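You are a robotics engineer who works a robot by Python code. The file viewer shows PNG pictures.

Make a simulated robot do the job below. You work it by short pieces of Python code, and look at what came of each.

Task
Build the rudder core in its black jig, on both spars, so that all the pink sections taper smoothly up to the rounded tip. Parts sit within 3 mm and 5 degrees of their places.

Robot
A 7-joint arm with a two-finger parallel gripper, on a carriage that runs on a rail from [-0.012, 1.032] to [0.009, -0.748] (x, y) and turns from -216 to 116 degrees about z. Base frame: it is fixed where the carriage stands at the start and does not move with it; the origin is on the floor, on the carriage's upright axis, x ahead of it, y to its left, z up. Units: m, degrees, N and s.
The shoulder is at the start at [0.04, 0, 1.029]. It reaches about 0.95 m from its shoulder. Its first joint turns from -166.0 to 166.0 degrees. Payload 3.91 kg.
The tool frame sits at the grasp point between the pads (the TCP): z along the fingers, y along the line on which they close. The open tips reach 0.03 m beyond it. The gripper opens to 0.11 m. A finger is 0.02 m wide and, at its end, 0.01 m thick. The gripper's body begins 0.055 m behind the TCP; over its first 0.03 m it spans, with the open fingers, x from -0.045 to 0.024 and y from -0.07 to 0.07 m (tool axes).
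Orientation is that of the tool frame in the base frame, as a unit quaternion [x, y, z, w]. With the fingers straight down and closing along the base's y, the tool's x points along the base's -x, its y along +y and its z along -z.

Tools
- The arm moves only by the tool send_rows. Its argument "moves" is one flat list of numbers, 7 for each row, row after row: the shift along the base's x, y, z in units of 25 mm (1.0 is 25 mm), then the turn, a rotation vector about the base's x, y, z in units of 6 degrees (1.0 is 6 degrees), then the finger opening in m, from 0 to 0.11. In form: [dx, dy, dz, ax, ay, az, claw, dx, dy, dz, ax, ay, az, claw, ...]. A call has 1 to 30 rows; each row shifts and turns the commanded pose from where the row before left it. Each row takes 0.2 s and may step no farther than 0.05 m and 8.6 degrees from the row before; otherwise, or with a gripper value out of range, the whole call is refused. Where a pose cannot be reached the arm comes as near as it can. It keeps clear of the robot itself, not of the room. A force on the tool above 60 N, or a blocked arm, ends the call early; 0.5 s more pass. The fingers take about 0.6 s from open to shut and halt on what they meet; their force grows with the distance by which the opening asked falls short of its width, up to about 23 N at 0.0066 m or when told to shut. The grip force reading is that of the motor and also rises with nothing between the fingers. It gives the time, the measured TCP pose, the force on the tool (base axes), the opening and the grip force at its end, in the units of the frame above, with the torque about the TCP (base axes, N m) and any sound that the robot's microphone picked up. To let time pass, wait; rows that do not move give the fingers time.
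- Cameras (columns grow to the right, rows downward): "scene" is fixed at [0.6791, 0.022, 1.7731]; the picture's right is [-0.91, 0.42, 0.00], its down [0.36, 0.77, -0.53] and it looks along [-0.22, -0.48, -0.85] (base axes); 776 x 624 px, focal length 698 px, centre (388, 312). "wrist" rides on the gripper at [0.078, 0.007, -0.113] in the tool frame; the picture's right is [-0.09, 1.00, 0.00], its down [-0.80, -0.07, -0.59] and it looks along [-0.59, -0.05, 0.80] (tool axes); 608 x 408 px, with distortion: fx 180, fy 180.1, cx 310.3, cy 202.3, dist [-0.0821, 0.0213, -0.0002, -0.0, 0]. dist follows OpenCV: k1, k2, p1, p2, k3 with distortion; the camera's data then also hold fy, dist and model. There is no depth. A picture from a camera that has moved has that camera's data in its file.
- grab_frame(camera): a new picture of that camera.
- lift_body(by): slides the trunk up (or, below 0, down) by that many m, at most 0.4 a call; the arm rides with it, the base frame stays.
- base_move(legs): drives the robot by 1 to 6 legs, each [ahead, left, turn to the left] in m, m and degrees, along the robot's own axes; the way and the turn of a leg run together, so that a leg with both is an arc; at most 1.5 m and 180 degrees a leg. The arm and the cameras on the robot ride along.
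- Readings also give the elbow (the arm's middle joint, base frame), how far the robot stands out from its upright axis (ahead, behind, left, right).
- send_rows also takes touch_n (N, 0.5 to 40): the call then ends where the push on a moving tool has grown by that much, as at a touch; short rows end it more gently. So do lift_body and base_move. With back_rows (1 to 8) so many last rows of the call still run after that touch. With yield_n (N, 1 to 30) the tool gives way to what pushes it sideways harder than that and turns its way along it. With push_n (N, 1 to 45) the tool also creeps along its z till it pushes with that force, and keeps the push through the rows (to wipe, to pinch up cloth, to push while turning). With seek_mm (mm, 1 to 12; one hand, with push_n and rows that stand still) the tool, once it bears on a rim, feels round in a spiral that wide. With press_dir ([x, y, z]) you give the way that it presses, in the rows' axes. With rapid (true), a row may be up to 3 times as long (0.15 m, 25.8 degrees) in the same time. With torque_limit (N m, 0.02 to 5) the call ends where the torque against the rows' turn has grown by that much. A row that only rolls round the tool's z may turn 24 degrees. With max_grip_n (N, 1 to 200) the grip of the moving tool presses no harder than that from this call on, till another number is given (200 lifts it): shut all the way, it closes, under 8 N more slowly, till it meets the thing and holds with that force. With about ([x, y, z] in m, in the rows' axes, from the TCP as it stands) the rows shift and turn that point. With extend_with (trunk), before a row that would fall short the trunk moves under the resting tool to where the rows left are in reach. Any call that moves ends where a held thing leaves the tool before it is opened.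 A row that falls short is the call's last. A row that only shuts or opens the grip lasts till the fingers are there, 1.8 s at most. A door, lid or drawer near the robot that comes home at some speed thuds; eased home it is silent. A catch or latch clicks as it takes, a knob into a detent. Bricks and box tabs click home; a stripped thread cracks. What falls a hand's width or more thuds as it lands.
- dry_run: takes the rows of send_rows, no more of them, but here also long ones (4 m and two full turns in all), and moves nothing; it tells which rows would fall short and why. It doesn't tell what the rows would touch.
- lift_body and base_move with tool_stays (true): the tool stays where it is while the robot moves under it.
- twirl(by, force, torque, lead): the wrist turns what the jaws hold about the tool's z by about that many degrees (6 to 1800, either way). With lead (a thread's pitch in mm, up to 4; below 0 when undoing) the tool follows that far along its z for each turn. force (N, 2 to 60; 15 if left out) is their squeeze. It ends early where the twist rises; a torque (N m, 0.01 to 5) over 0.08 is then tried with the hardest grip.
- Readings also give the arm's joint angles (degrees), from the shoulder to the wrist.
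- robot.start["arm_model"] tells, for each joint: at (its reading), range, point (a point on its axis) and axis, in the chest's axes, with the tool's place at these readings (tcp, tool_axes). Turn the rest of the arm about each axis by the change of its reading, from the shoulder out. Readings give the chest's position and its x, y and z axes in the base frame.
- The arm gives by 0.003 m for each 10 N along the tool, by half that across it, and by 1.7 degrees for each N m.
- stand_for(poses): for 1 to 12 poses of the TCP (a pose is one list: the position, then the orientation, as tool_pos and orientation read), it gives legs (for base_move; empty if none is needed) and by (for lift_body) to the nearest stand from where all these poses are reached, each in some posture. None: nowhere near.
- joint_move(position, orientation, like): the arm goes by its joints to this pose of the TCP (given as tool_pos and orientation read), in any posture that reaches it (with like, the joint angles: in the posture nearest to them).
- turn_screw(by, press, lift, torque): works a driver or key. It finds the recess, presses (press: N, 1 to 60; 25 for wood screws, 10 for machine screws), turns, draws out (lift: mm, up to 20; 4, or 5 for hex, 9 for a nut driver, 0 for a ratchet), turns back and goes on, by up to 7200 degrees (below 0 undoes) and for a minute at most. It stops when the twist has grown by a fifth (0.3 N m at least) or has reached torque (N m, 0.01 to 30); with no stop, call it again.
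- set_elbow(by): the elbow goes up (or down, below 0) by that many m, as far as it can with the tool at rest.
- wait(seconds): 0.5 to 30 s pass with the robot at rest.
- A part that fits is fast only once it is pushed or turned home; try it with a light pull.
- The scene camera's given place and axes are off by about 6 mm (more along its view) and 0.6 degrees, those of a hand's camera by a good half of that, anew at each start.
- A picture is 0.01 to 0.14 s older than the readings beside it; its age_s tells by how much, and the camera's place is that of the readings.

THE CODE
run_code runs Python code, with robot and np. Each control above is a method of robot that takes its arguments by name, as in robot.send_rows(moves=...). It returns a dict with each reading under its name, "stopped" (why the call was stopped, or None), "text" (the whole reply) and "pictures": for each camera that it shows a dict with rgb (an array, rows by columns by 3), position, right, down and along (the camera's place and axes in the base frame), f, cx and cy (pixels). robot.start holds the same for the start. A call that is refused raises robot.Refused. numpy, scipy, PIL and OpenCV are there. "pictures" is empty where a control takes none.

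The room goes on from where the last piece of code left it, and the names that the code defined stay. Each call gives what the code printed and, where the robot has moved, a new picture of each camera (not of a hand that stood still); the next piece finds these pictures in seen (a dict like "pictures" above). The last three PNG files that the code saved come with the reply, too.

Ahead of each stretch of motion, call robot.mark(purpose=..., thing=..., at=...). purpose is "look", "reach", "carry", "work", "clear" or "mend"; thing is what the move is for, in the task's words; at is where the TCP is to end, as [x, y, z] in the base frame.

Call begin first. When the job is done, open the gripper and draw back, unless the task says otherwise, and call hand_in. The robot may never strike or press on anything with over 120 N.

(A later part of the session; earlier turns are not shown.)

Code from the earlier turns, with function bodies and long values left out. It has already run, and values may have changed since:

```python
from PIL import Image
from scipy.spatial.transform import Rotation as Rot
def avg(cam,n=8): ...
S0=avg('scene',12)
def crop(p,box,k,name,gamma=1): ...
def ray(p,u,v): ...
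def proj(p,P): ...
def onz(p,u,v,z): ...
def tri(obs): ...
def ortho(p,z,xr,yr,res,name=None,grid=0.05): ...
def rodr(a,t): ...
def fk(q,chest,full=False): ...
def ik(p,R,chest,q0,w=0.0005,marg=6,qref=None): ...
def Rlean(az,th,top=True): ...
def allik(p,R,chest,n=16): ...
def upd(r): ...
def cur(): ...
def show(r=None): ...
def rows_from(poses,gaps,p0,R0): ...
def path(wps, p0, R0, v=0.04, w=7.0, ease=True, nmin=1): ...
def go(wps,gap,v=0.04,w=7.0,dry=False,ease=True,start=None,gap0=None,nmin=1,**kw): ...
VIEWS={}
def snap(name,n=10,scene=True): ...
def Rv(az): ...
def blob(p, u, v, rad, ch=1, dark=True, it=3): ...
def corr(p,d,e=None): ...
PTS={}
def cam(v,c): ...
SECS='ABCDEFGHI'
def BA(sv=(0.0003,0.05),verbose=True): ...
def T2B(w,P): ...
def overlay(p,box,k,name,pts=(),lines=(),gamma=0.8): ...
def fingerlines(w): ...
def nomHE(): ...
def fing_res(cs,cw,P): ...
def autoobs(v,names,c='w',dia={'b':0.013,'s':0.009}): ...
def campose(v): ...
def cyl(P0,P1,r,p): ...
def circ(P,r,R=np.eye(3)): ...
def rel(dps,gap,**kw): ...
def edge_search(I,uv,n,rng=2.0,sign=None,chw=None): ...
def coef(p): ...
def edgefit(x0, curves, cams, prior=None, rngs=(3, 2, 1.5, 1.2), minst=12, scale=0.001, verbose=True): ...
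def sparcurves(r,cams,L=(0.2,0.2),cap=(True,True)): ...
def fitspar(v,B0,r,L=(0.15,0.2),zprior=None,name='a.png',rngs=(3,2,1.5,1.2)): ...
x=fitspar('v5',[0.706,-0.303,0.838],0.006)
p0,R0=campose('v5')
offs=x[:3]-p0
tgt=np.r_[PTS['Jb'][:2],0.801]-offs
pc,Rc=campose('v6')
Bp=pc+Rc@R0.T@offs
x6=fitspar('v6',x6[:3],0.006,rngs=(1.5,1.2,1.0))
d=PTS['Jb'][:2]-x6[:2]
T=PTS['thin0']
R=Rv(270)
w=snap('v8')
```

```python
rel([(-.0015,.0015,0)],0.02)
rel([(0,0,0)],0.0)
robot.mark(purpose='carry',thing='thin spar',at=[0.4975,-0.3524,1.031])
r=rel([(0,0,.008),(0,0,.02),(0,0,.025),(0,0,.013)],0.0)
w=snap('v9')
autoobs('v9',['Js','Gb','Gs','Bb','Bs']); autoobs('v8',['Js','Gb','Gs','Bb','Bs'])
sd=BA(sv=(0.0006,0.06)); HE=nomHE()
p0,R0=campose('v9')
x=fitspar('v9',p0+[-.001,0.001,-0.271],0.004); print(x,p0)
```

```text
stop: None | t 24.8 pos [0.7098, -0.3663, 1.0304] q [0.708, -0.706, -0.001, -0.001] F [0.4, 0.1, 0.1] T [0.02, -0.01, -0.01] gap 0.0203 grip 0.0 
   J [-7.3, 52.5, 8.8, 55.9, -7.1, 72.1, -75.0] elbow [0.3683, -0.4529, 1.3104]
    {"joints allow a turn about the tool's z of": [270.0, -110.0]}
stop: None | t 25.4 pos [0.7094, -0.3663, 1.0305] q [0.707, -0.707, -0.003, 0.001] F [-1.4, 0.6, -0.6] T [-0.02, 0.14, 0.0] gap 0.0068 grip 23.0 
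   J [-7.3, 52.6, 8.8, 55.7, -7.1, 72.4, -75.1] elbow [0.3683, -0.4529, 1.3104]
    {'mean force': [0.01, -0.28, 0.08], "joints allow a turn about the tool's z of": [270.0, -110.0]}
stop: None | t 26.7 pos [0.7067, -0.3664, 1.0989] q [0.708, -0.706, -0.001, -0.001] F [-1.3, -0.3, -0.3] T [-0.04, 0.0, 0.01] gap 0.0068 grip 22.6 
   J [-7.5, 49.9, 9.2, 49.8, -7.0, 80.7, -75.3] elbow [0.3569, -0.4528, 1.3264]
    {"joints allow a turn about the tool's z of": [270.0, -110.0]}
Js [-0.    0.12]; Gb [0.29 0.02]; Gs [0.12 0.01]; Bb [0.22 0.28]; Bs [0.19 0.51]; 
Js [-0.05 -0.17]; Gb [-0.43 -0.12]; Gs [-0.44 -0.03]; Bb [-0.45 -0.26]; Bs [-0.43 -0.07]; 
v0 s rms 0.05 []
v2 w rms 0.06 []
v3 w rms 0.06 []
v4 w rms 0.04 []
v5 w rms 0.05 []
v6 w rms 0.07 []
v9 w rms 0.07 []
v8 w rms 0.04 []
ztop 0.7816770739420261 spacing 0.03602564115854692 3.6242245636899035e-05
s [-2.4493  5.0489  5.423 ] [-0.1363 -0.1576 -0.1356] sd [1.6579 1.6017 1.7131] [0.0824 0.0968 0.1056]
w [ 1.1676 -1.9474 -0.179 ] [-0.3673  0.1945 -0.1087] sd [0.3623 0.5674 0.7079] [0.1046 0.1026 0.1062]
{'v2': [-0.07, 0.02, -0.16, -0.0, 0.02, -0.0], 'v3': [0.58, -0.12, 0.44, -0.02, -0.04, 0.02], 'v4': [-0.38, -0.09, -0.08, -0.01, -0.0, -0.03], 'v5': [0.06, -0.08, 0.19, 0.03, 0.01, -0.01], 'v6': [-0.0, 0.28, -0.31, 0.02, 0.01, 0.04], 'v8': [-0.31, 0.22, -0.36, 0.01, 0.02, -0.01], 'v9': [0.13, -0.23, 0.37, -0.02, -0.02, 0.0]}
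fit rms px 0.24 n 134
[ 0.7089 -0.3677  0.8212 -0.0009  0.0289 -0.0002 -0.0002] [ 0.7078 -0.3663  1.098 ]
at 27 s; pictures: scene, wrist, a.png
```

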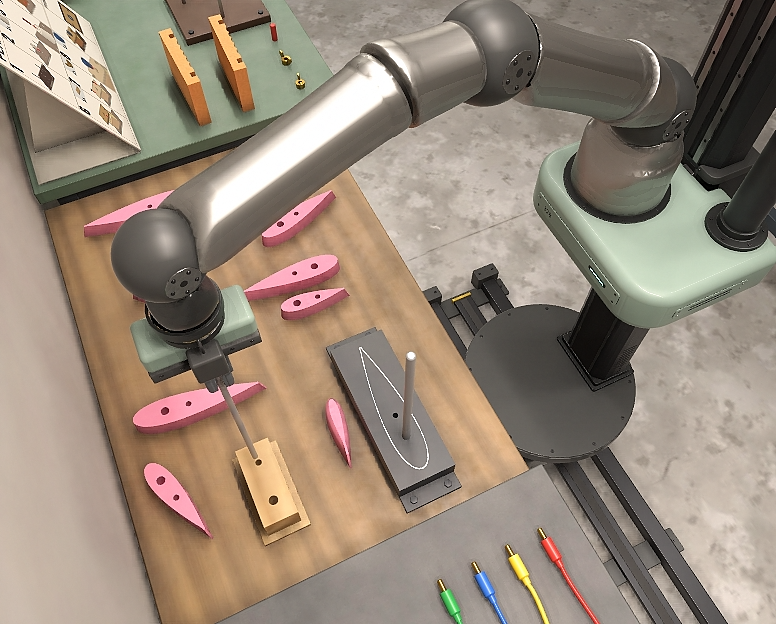

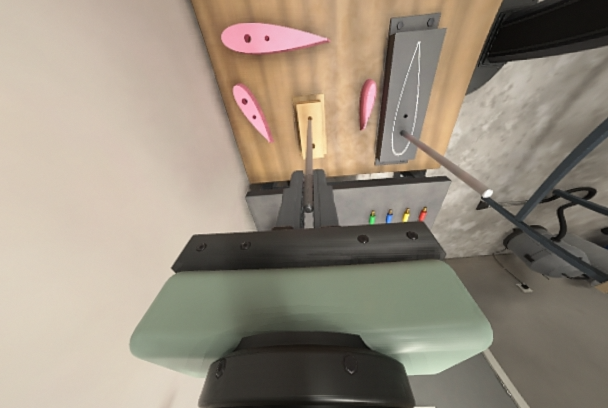

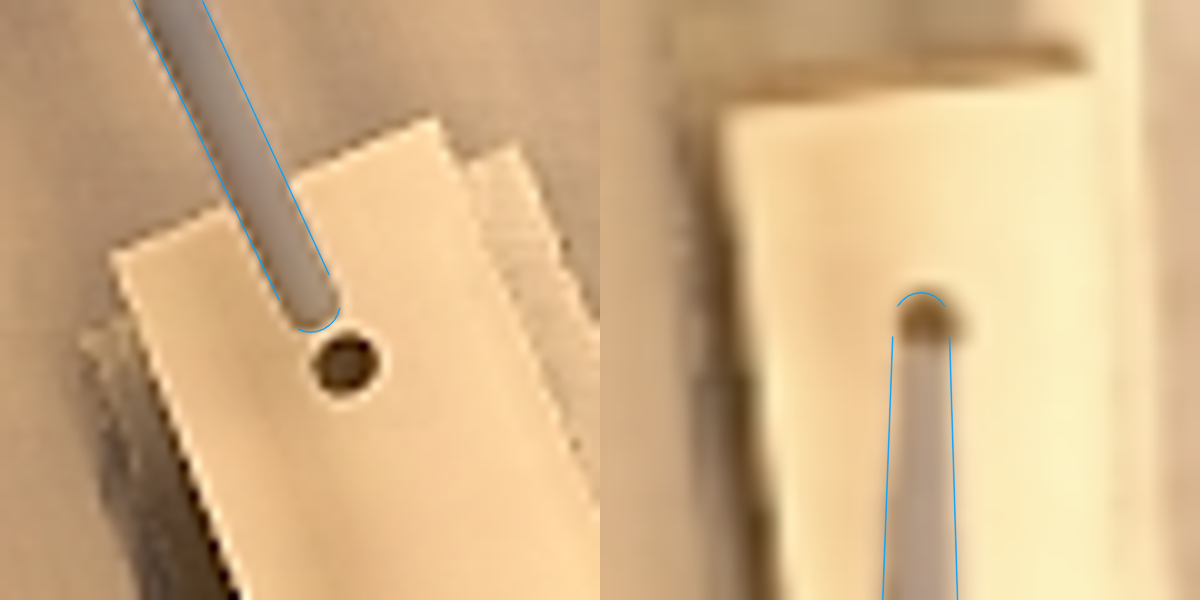

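```python
def fitspar(v,B0,r,L=(0.15,0.2),zprior=None,name='a.png',rngs=(3,2,1.5,1.2),cap=(True,False),top=None):
    cams=[cam(v,'s'),cam(v,'w')]; cv=sparcurves(r,cams,L,cap)
    def pr(x):
        o=[x[5:7]/0.0005,[(x[2]-zprior)/0.0001]]
        if top is not None: o.append((x[:2]+x[3:5]*(top[2]-x[2])-top[:2])/0.001)
        return np.concatenate(o)
    x,M=edgefit(np.r_[B0,0,0,0,0],cv,cams,pr,minst=6,rngs=rngs)
    ims=[]
    for ci,p in enumerate(cams):
        u=proj(p,x[:3])[0].astype(int); h=(30,20)[ci]; k=(10,15)[ci]
        ims.append(overlay(p,(int(u[0]-h),int(u[1]-h),int(u[0]+h),int(u[1]+h)),k,None,lines=[c[0] for c in cv(x,ci)],gamma=0.9))
    Image.fromarray(np.hstack(ims)).save(name); return x
x=fitspar('v9',[0.7089,-0.3655,0.8268],0.004,zprior=0.8268,top=p0+[0,0,0],name='b.png'); print(x)
offs=x[:3]-p0
tgt=np.r_[PTS['Js'][:2],0.801]-offs+[0,0.0015,0]
print(tgt)
go([((0.60,-0.36,1.100),R0),(tgt+[0.012,-0.001,0.014],R0),(tgt,R0)],0.0,v=0.035,start=(p0,R0))
w=snap('v10')
pc,Rc=campose('v10'); Bp=pc+Rc@R0.T@offs; print(pc,Bp)
x6=fitspar('v10',Bp,0.004,zprior=Bp[2],rngs=(1.5,1.2,1.0),top=pc); print(x6,PTS['Js'])
```

```text
fit rms px 0.22 n 124
[ 0.709  -0.3654  0.8268 -0.0021  0.0008 -0.0002 -0.0003]
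[ 0.4964 -0.3516  1.0722]
stop: None | t 28.6 pos [0.4984, -0.3506, 1.0742] q [0.708, -0.706, -0.001, -0.001] F [1.4, -0.5, -1.0] T [-0.02, 0.01, -0.02] gap 0.0068 grip 23.1 
   J [-8.4, 19.6, 12.2, 105.8, -4.7, 55.2, -67.4] elbow [0.2069, -0.4703, 1.4531]
    {"joints allow a turn about the tool's z of": [300.0, -150.0]}
[ 0.4988 -0.3503  1.0751] [ 0.4999 -0.3496  0.8038]
fit rms px 0.19 n 122
[ 0.4993 -0.347   0.8038 -0.0038 -0.0221 -0.0002 -0.0007] [ 0.4976 -0.3523  0.7915]
at 29 s; pictures: scene, wrist, b.png, a.png
```

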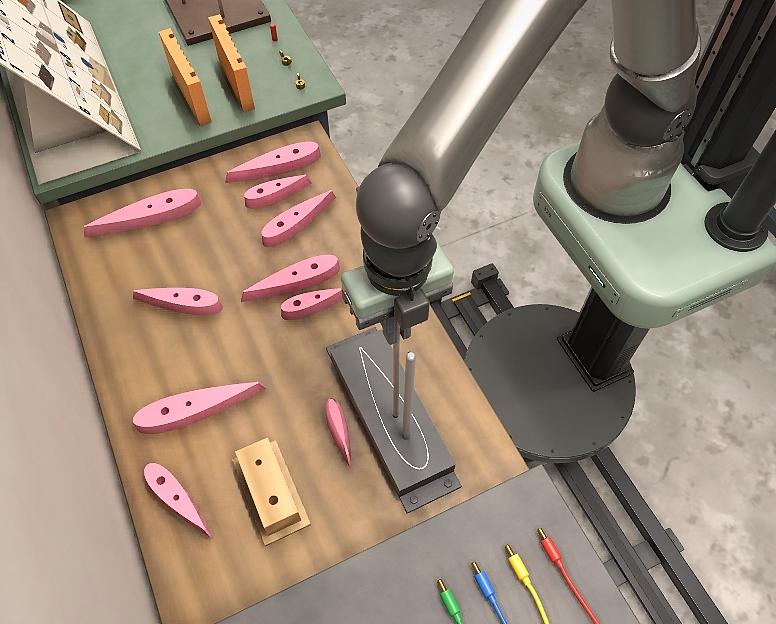

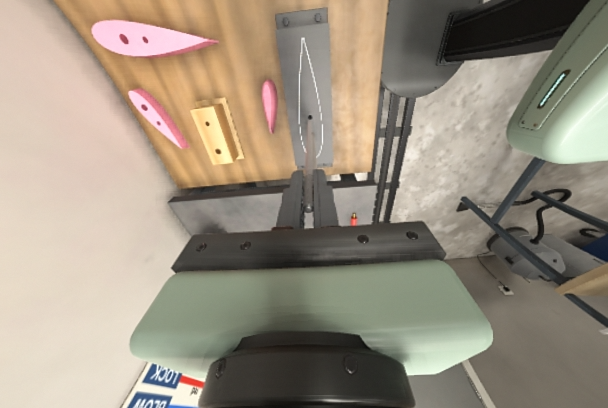

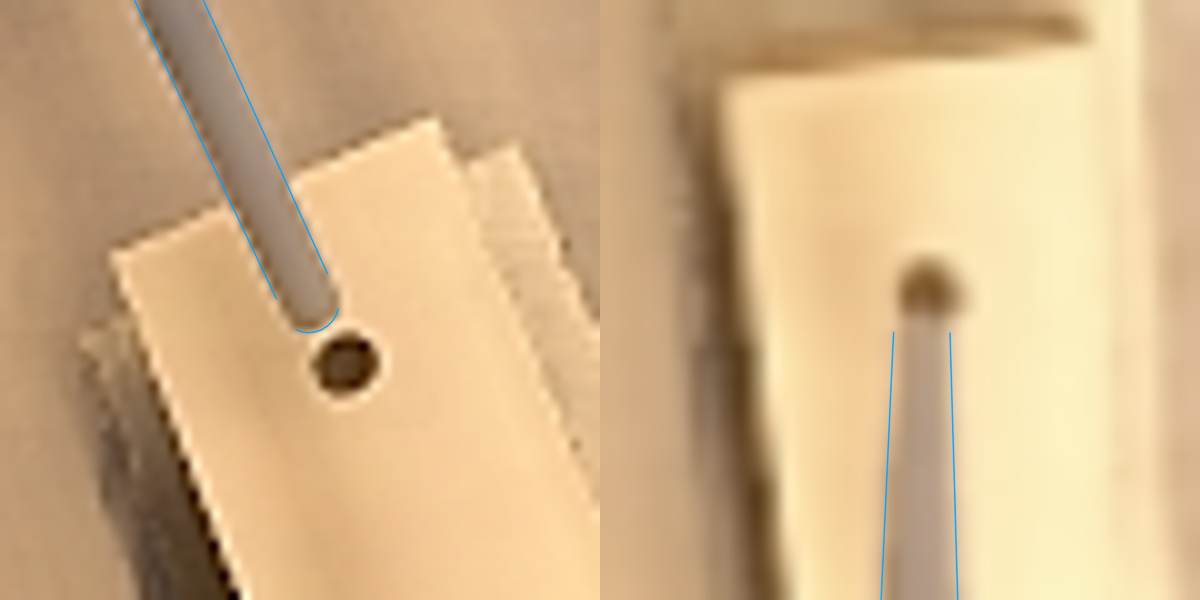

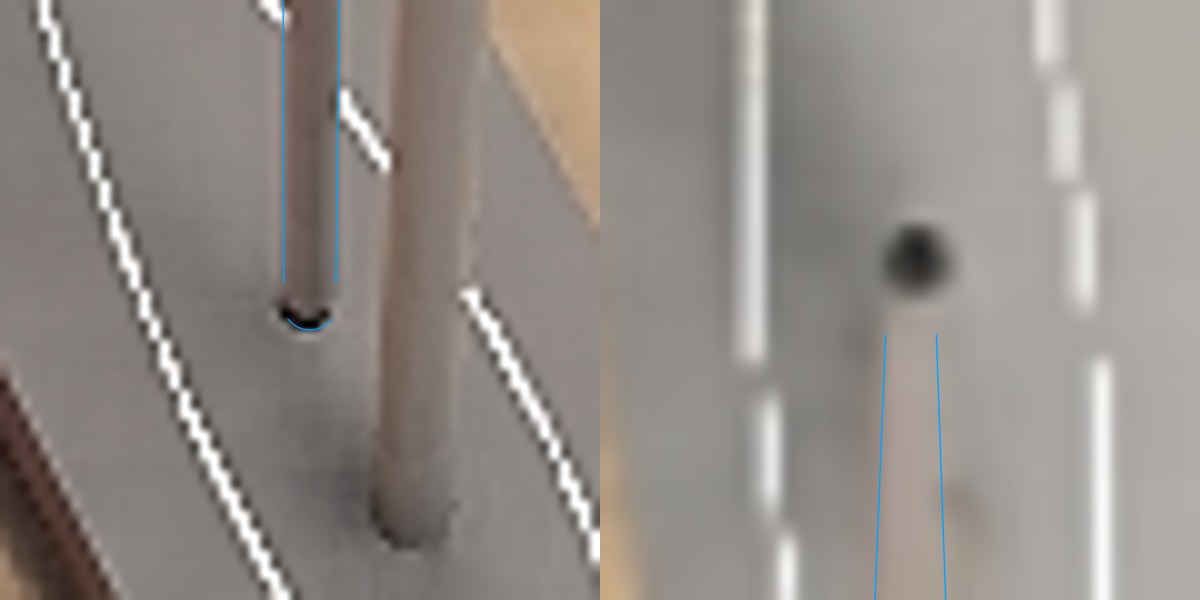

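```python
def camnow():
    w=robot.grab_frame(camera='wrist')['pictures']['wrist']
    C=np.stack([w['right'],w['down'],w['along']],1); H=np.stack([HE['right'],HE['down'],HE['along']],1)
    R=Rot.from_matrix(C@H.T).as_matrix(); return w['position']-R@HE['position'],R
rel([(-.0012,-.002,-.004),(-.0006,-.001,-.003)],0.0)
pc,Rc=camnow(); Bp=pc+Rc@R0.T@offs; print(pc,Bp,PTS['Js'])
w=snap('v11')
ims=[overlay(cam('v11','s'),(380,395,415,430),16,None,lines=[circ(Bp,0.004),circ(PTS['Js'],0.0045)],gamma=1),overlay(cam('v11','w'),(295,105,323,133),20,None,lines=[circ(Bp,0.004),circ(PTS['Js'],0.0045)],gamma=1)]
Image.fromarray(np.hstack(ims)).save('a.png')
```

```text
stop: None | t 29.5 pos [0.4953, -0.3533, 1.0665] q [0.708, -0.706, -0.001, -0.001] F [-0.8, 0.4, -0.3] T [0.02, -0.02, -0.02] gap 0.0068 grip 22.8 
   J [-8.2, 19.8, 12.1, 106.8, -4.8, 53.9, -67.6] elbow [0.2068, -0.4716, 1.457]
    {"joints allow a turn about the tool's z of": [300.0, -150.0]}
[ 0.4967 -0.3534  1.0675] [ 0.4978 -0.3526  0.7963] [ 0.4976 -0.3523  0.7915]
at 29 s; pictures: scene, wrist, a.png
```

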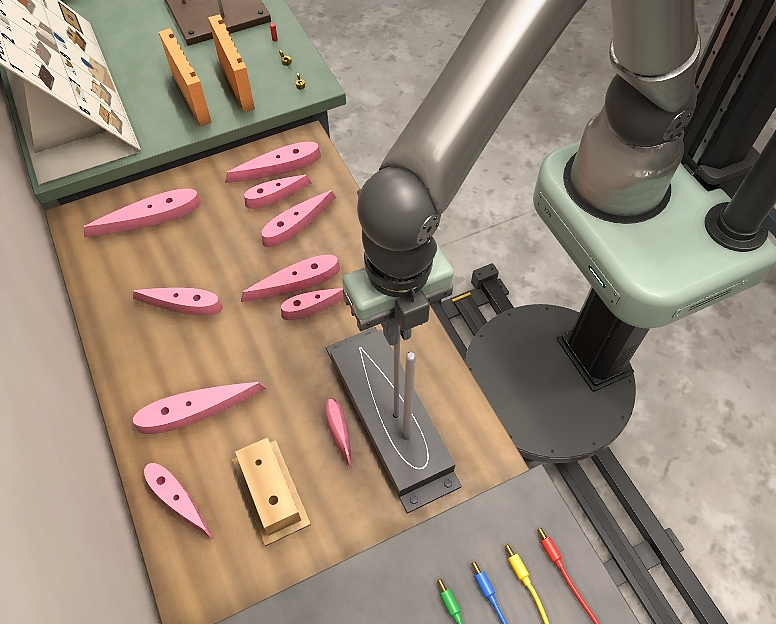

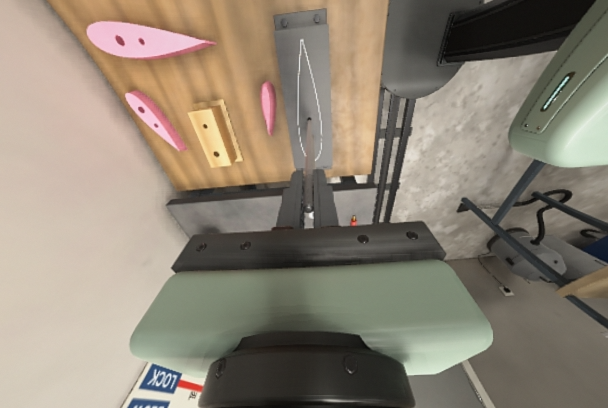

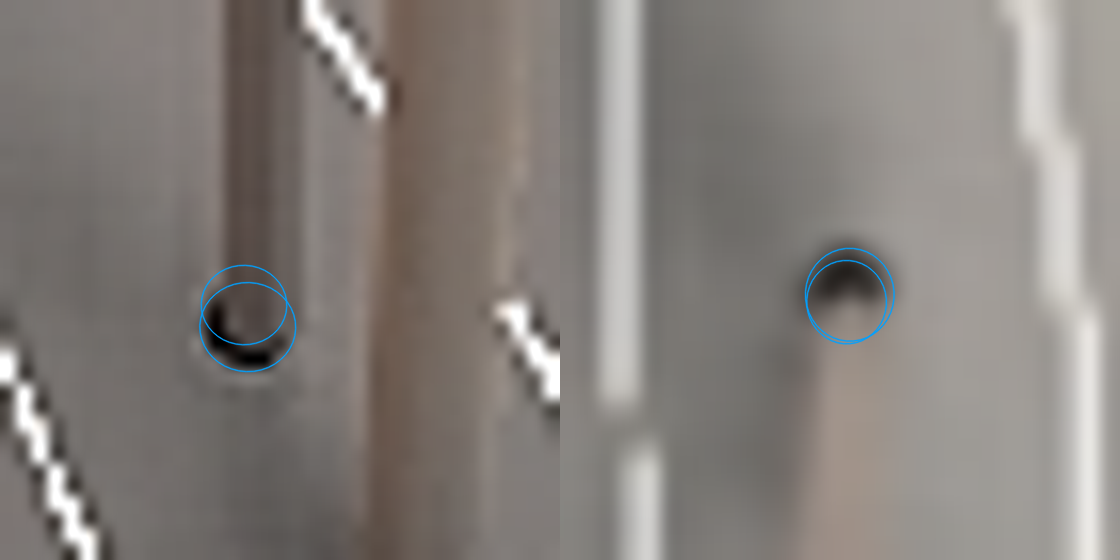

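```python
rel([(.0014,-.001,-.001)]+[(0,0,-.003)]*3+[(0,0,-.004)]*8,0.0,touch_n=6)
w=snap('v12'); print(campose('v12')[0])
```

```text
stop: stopped in row 12: the force on the tool changed by as much as was asked; the commanded pose now lies on the row's line, as far along as the tool got | t 32.5 pos [0.4987, -0.3552, 1.0312] q [0.708, -0.706, -0.001, 0.0] F [-0.3, 0.5, 0.5] T [-0.04, 0.08, 0.0] gap 0.0068 grip 22.9 
   J [-8.3, 22.9, 11.7, 108.8, -5.8, 48.9, -67.0] elbow [0.2254, -0.4695, 1.442]
    {"joints allow a turn about the tool's z of": [300.0, -150.0], 'stopped in row 12': "the force on the tool changed by as much as was asked; the commanded pose now lies on the row's line, as far along as the tool got"}
[ 0.4977 -0.3548  1.0296]
at 32 s; pictures: scene, wrist
```

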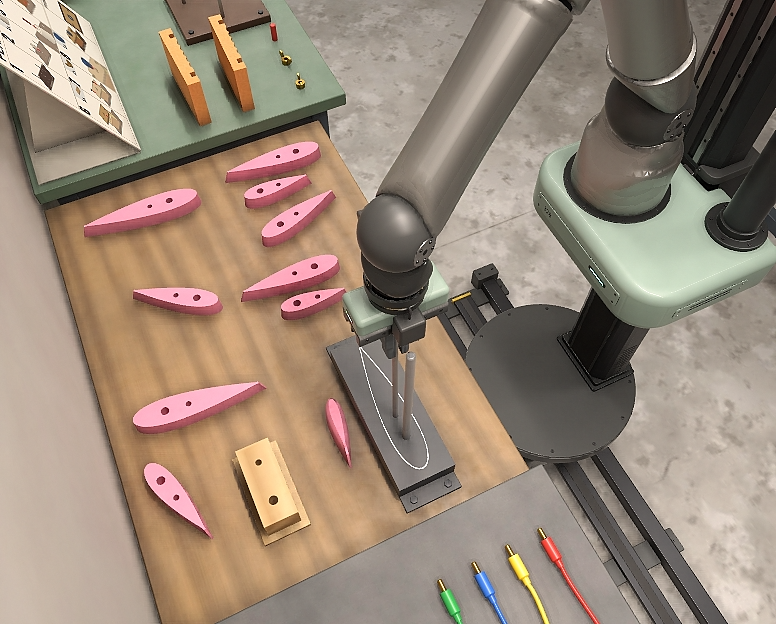

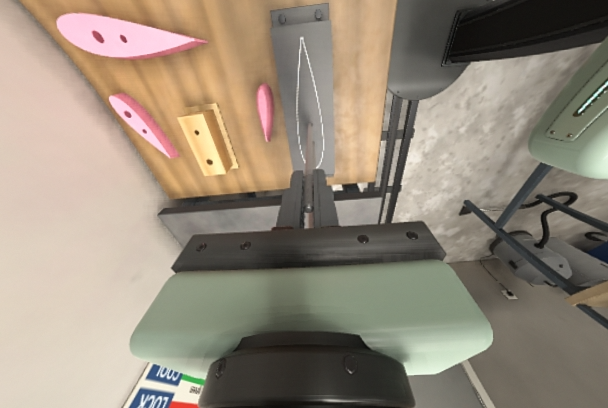

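```python
def naca(xi,t,te=0.0): return 5*t*(0.2969*np.sqrt(np.maximum(xi,0))-0.126*xi-0.3516*xi**2+0.2843*xi**3-0.1015*xi**4)+te*xi
def outline(c,t,le,n=40,a0=0.12,a1=2.75,te=0.0,da=0):
    # section frame: origin big hole, +u toward trailing edge; le = distance of the nose ahead of the big hole
    a=np.r_[-np.linspace(a1,a0,n),np.linspace(a0,a1,n)]+da; xi=(1-np.cos(a))/2
    return np.stack([xi*c-le,np.sign(a)*(naca(xi,t)*c+te*xi),0*a],1)
def Rz(a): return Rot.from_euler('z',a).as_matrix()
SEC={}
cams=[cam('v0','s')]
ims=[]
for k in SECS:
    b,s_=PTS[k+'b'],PTS[k+'s']; ang=np.arctan2(*(s_-b)[1::-1])
    c0={'A':.21,'B':.197,'C':.184,'D':.172,'E':.157,'F':.145,'G':.133,'H':.12,'I':.108}[k]
    def cv(x,ci):
        return [(b+outline(x[0],x[1],x[2],te=x[3])@Rz(ang).T,b+outline(x[0],x[1],x[2],te=x[3],da=0.001)@Rz(ang).T,(0,0,1.))]
    x,M=edgefit([c0,.22,c0*.25,0],cv,cams,prior=lambda x:[x[3]/0.0005],verbose=False)
    SEC[k]=dict(b=b.copy(),ang=ang,c=x[0],t=x[1],le=x[2])
    print(k,'chord %.1f t %.3f w %.1f le %.1f (%.3f) te %.1f ang %.1f'%(x[0]*1e3,x[1],x[0]*x[1]*1e3,x[2]*1e3,x[2]/x[0],x[3]*1e3,np.degrees(ang)),b)
L=[]
for k,S in SEC.items():
    L.append(S['b']+outline(S['c'],S['t'],S['le'],a0=0,a1=np.pi)@Rz(S['ang']).T)
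    L.append(S['b']-[0,0,0.025]+outline(S['c']+.0127,S['t'],S['le']+.0032,a0=0,a1=np.pi)@Rz(S['ang']).T)
overlay(cams[0],(70,130,360,330),5,'a.png',lines=L,gamma=1)
overlay(cams[0],(120,370,370,550),5,'b.png',lines=L,gamma=1)
ims=[np.array(Image.fromarray(VIEWS[v]['s']['rgb'].astype(np.uint8)).crop((340,180,490,380)).resize((750,1000),Image.BICUBIC)) for v in ('v6','v7')]
Image.fromarray(np.hstack(ims)).save('c.png')
```

```text
A chord 222.6 t 0.234 w 52.2 le 55.0 (0.247) te -0.0 ang -1.8 [ 0.6914 -0.9156  0.7817]
B chord 206.2 t 0.233 w 48.0 le 50.9 (0.247) te -0.0 ang 174.5 [ 0.8107 -0.5105  0.7817]
C chord 198.6 t 0.246 w 48.9 le 48.3 (0.243) te -0.0 ang -1.9 [ 0.4362 -0.9329  0.7817]
D chord 185.9 t 0.241 w 44.8 le 45.9 (0.247) te -0.0 ang -0.9 [ 0.5046 -0.6657  0.7816]
E chord 134.9 t 0.334 w 45.1 le 33.4 (0.248) te -0.0 ang -162.8 [ 0.5255 -0.7775  0.7816]
F chord 139.8 t 0.210 w 29.3 le 33.6 (0.241) te 0.0 ang -33.2 [ 0.7073 -0.6886  0.7817]
G chord 127.3 t 0.286 w 36.4 le 35.8 (0.281) te -0.0 ang 111.5 [ 0.8454 -0.4073  0.7816]
H chord 104.7 t 0.360 w 37.7 le 33.4 (0.319) te -0.0 ang -179.7 [ 0.5323 -0.867   0.7818]
I chord 95.1 t 0.365 w 34.7 le 29.5 (0.310) te -0.0 ang 175.8 [ 0.5587 -0.6078  0.7817]
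at 32 s; pictures: a.png, b.png, c.png
```

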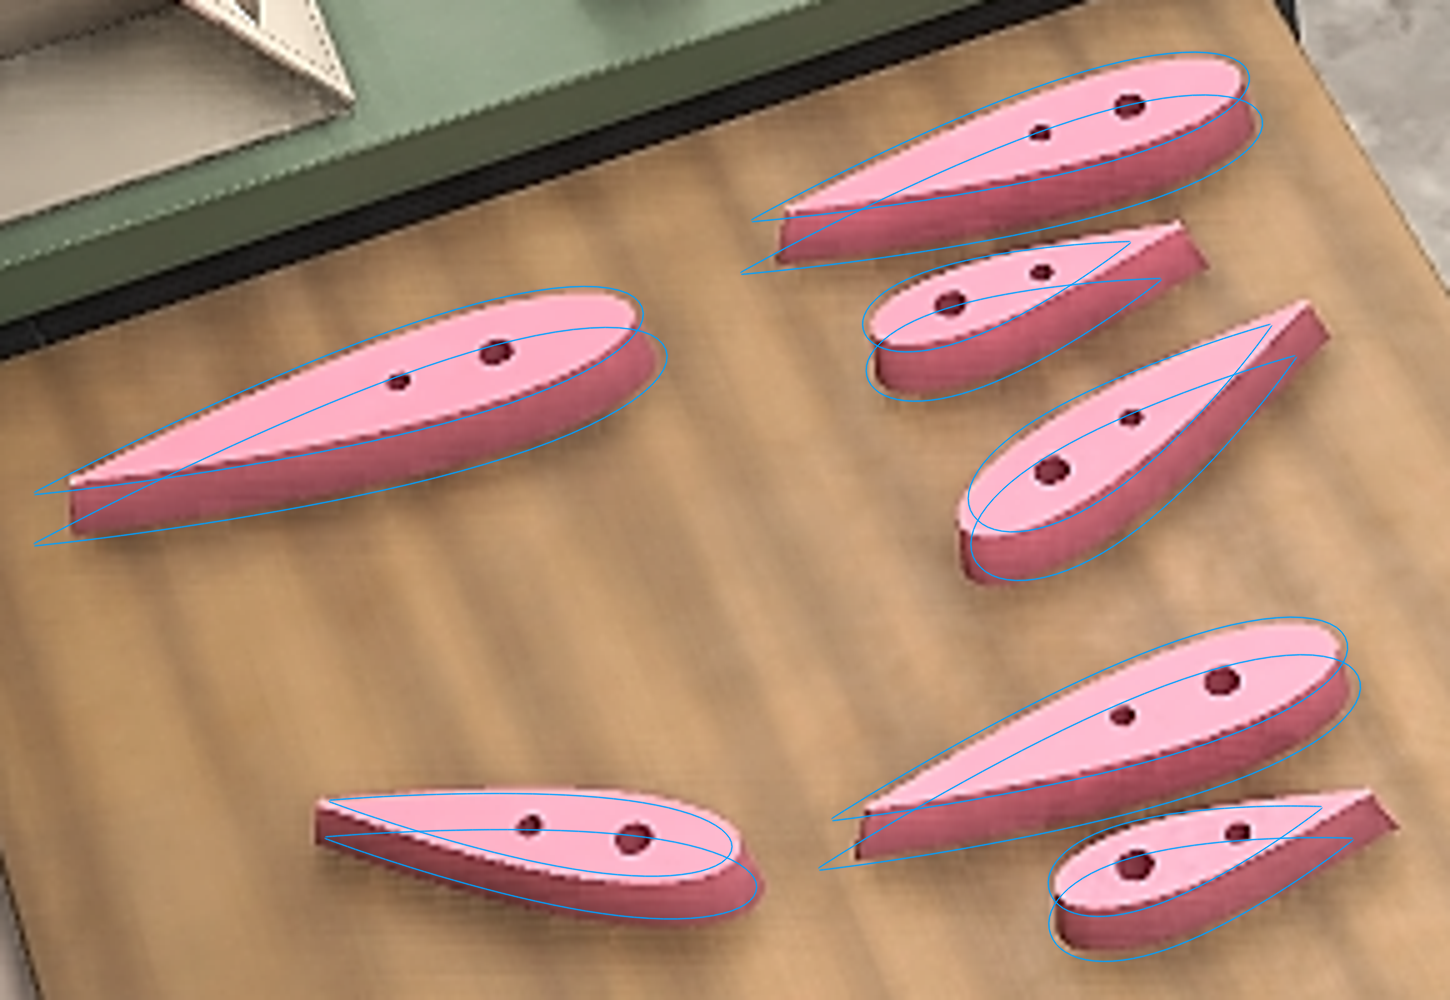

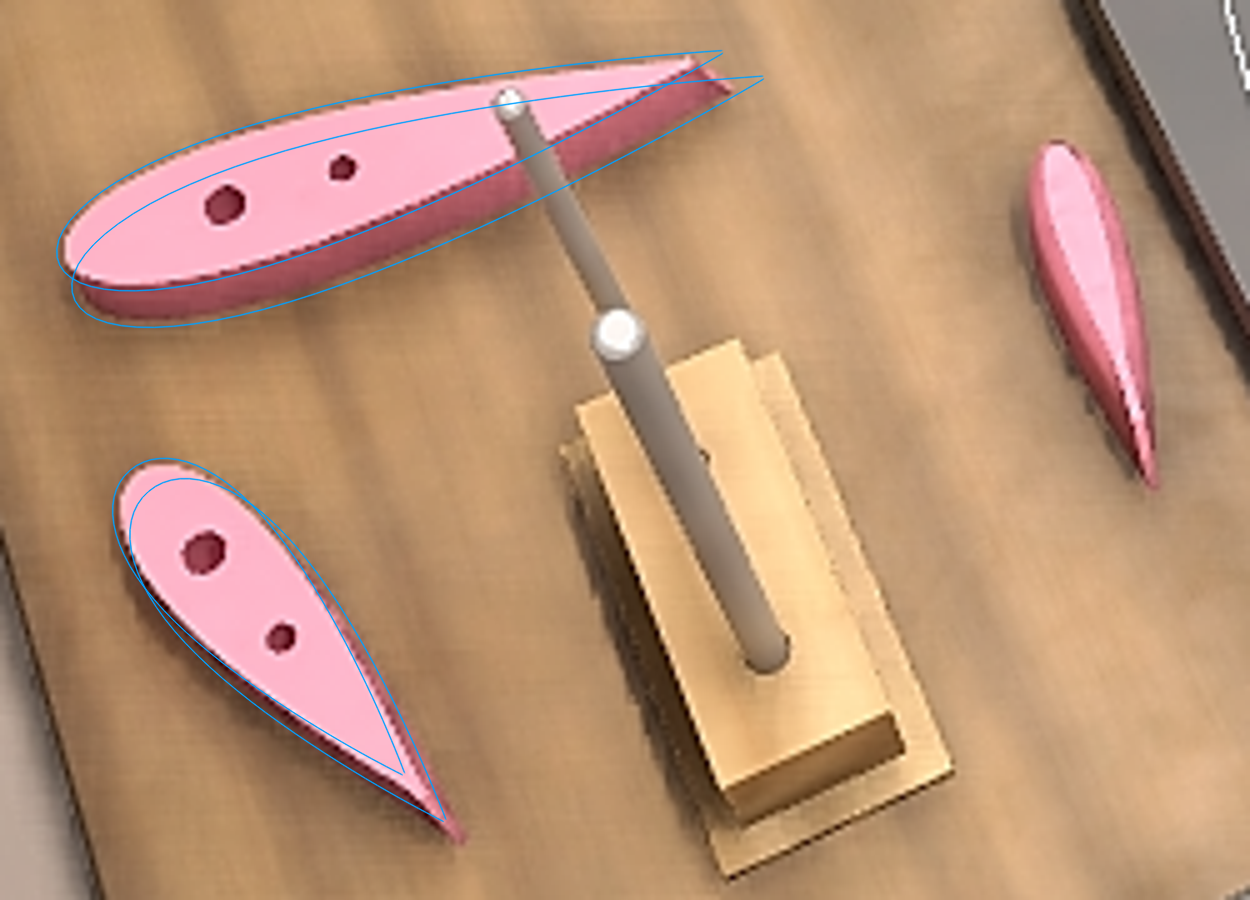

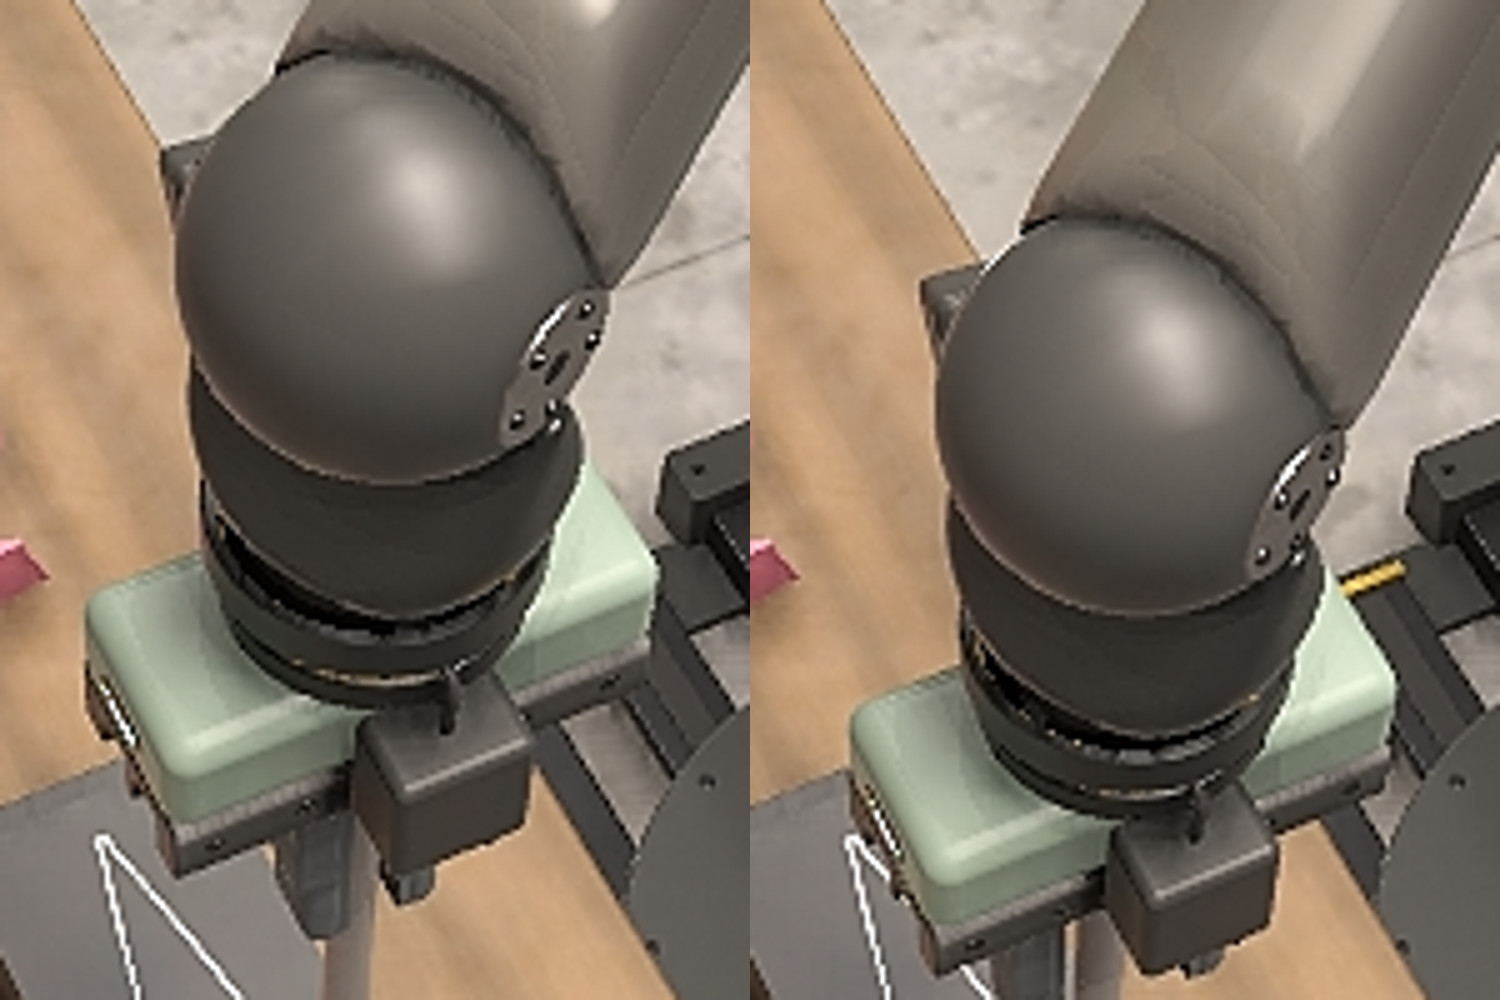

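```python
for k in SECS:
    b,s_=PTS[k+'b'],PTS[k+'s']; ang=np.arctan2(*(s_-b)[1::-1])
    c0={'A':.21,'B':.197,'C':.184,'D':.172,'E':.157,'F':.145,'G':.133,'H':.12,'I':.108}[k]
    def cv(x,ci):
        return [(b+outline(x[0],x[1],x[2],te=x[3])@Rz(ang).T,b+outline(x[0],x[1],x[2],te=x[3],da=0.001)@Rz(ang).T,(0,0,-1.))]
    x,M=edgefit([c0,.22,c0*.25,0],cv,cams,prior=lambda x:[x[3]/0.0005],verbose=False)
    SEC[k]=dict(b=b.copy(),ang=ang,c=x[0],t=x[1],le=x[2])
    print(k,'chord %.1f t %.3f w %.1f le %.1f (%.3f) te %.1f ang %.1f'%(x[0]*1e3,x[1],x[0]*x[1]*1e3,x[2]*1e3,x[2]/x[0],x[3]*1e3,np.degrees(ang)),b)
L=[]
for k,S in SEC.items():
    L.append(S['b']+outline(S['c'],S['t'],S['le'],a0=0,a1=np.pi)@Rz(S['ang']).T)
    L.append(S['b']-[0,0,0.025]+outline(S['c']+.0127,S['t'],S['le']+.0032,a0=0,a1=np.pi)@Rz(S['ang']).T)
overlay(cams[0],(70,130,360,330),5,'a.png',lines=L,gamma=1)
overlay(cams[0],(120,370,370,550),5,'b.png',lines=L,gamma=1)
for v,uv in (('v6',(372.0,210.0)),('v7',(373.8,236.3))):
    pc,Rc=campose(v); p=cam(v,'s'); d=ray(p,*uv)[0]
    print(v,[((p['position']+t*d-pc)@Rc).round(3).tolist() for t in np.arange(0.70,0.82,0.02)])
```

```text
A chord 206.9 t 0.221 w 45.7 le 51.5 (0.249) te 0.0 ang -1.8 [ 0.6914 -0.9156  0.7817]
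B chord 195.8 t 0.221 w 43.3 le 48.8 (0.249) te -0.0 ang 174.5 [ 0.8107 -0.5105  0.7817]
C chord 183.5 t 0.226 w 41.5 le 45.1 (0.246) te 0.0 ang -1.9 [ 0.4362 -0.9329  0.7817]
D chord 170.8 t 0.231 w 39.4 le 42.4 (0.248) te 0.0 ang -0.9 [ 0.5046 -0.6657  0.7816]
E chord 158.7 t 0.236 w 37.5 le 39.3 (0.248) te -0.0 ang -162.8 [ 0.5255 -0.7775  0.7816]
F chord 146.4 t 0.240 w 35.2 le 36.6 (0.250) te -0.0 ang -33.2 [ 0.7073 -0.6886  0.7817]
G chord 135.2 t 0.247 w 33.3 le 33.7 (0.250) te -0.0 ang 111.5 [ 0.8454 -0.4073  0.7816]
H chord 123.3 t 0.255 w 31.4 le 30.8 (0.250) te -0.0 ang -179.7 [ 0.5323 -0.867   0.7818]
I chord 110.6 t 0.267 w 29.5 le 27.5 (0.249) te -0.0 ang 175.8 [ 0.5587 -0.6078  0.7817]
v6 [[0.074, -0.012, -0.156], [0.086, -0.007, -0.141], [0.097, -0.002, -0.125], [0.109, 0.003, -0.11], [0.121, 0.008, -0.095], [0.133, 0.013, -0.079]]
v7 [[0.058, -0.019, -0.181], [0.069, -0.014, -0.165], [0.081, -0.01, -0.149], [0.092, -0.005, -0.133], [0.103, 0.0, -0.118], [0.115, 0.005, -0.102]]
at 32 s; pictures: a.png, b.png
```

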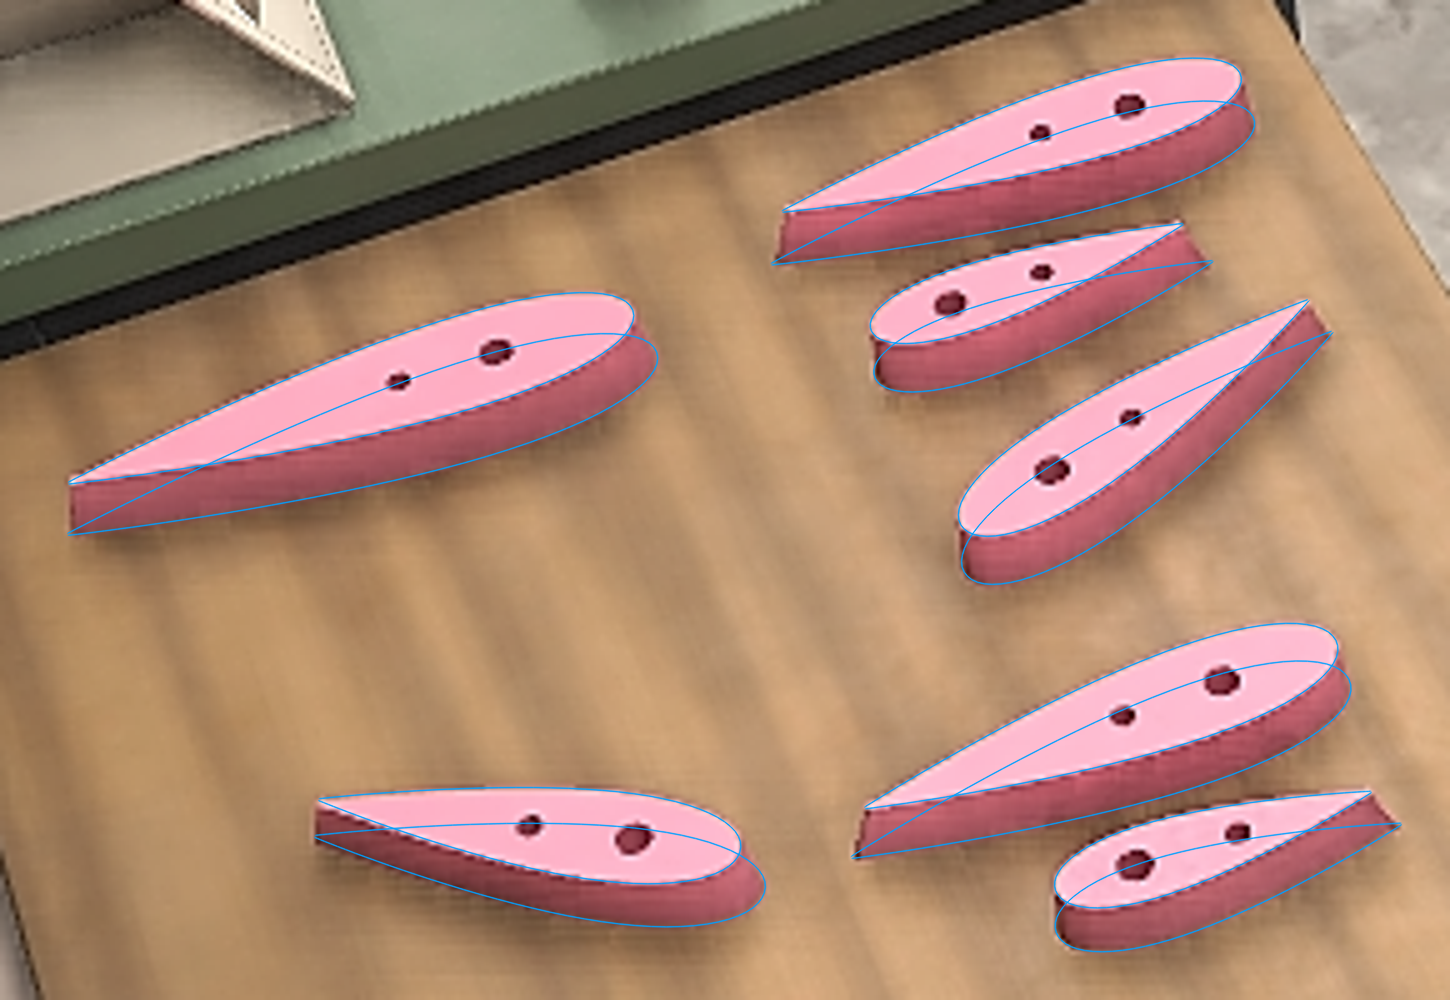

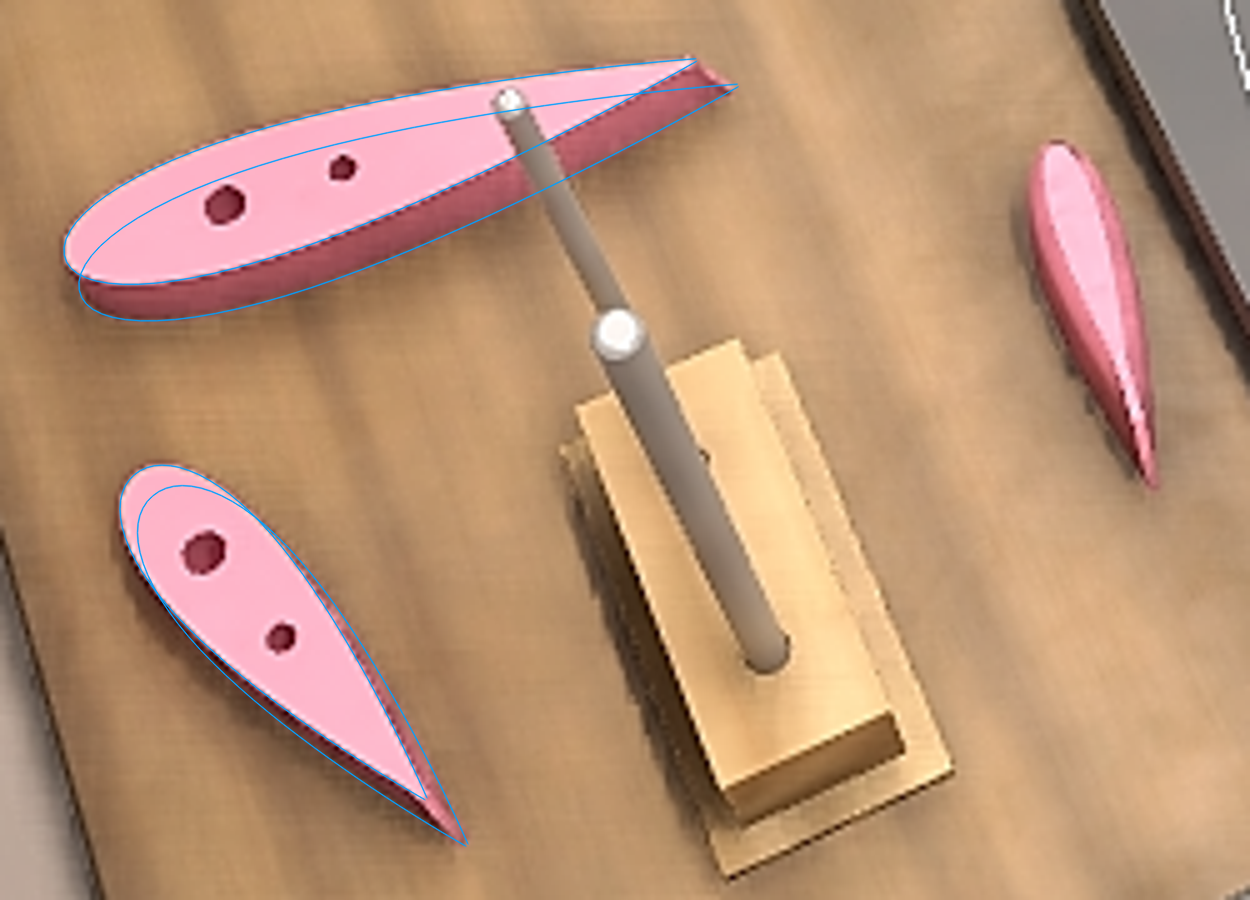

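```python
sc=cam('v0','s'); w2=cam('v2','w')
for z in (0.79,0.80,0.81,0.82,0.83):
    print(z,onz(sc,345,93.3,z)[:2],onz(sc,36,194,z)[:2],'|',onz(w2,575/3-.3,0,z)[:2],onz(w2,453/3-.3,533/3-.3,z)[:2])
print('wood corners',onz(sc,317.5,120,.7567),onz(sc,47,210,.7567),onz(w2,488/3,521/3,.7567))
print('stand', [tri([(sc,a,b),(cam('v4','w'),c,d)])[0] for a,b,c,d in ((234.9,450.8,290.9,69.5),(267.3,437.5,317,67),(264.2,527.5,298.5,134.3))])
print('wall',onz(sc,160,623,.7567),onz(sc,100,400,.7567))
crop(VIEWS['v2']['w'],(60,0,220,200),6,'a.png')
crop(VIEWS['v12']['w'],(240,70,290,160),10,'b.png')
crop(S0,(310,385,365,475),10,'c.png')
```

```text
0.79 [ 0.2898 -1.0317] [ 0.9078 -1.0241] | [ 0.4915 -1.0269] [ 0.907  -1.0219]
0.8 [ 0.2938 -1.0209] [ 0.9055 -1.0134] | [ 0.4907 -1.0217] [ 0.8964 -1.0168]
0.81 [ 0.2978 -1.0101] [ 0.9032 -1.0026] | [ 0.4898 -1.0166] [ 0.8858 -1.0118]
0.82 [ 0.3018 -0.9993] [ 0.9009 -0.9919] | [ 0.489  -1.0114] [ 0.8752 -1.0067]
0.83 [ 0.3059 -0.9885] [ 0.8986 -0.9812] | [ 0.4881 -1.0062] [ 0.8645 -1.0016]
wood corners [ 0.3583 -1.0185  0.7567] [ 0.9041 -1.0113  0.7567] [ 0.9059 -1.0102  0.7567]
stand [array([ 0.7329, -0.3937,  0.8057]), array([ 0.684 , -0.3937,  0.8044]), array([ 0.732 , -0.2729,  0.806 ])]
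wall [ 0.9019 -0.2278  0.7567] [ 0.9014 -0.5845  0.7567]
at 32 s; pictures: a.png, b.png, c.png
```

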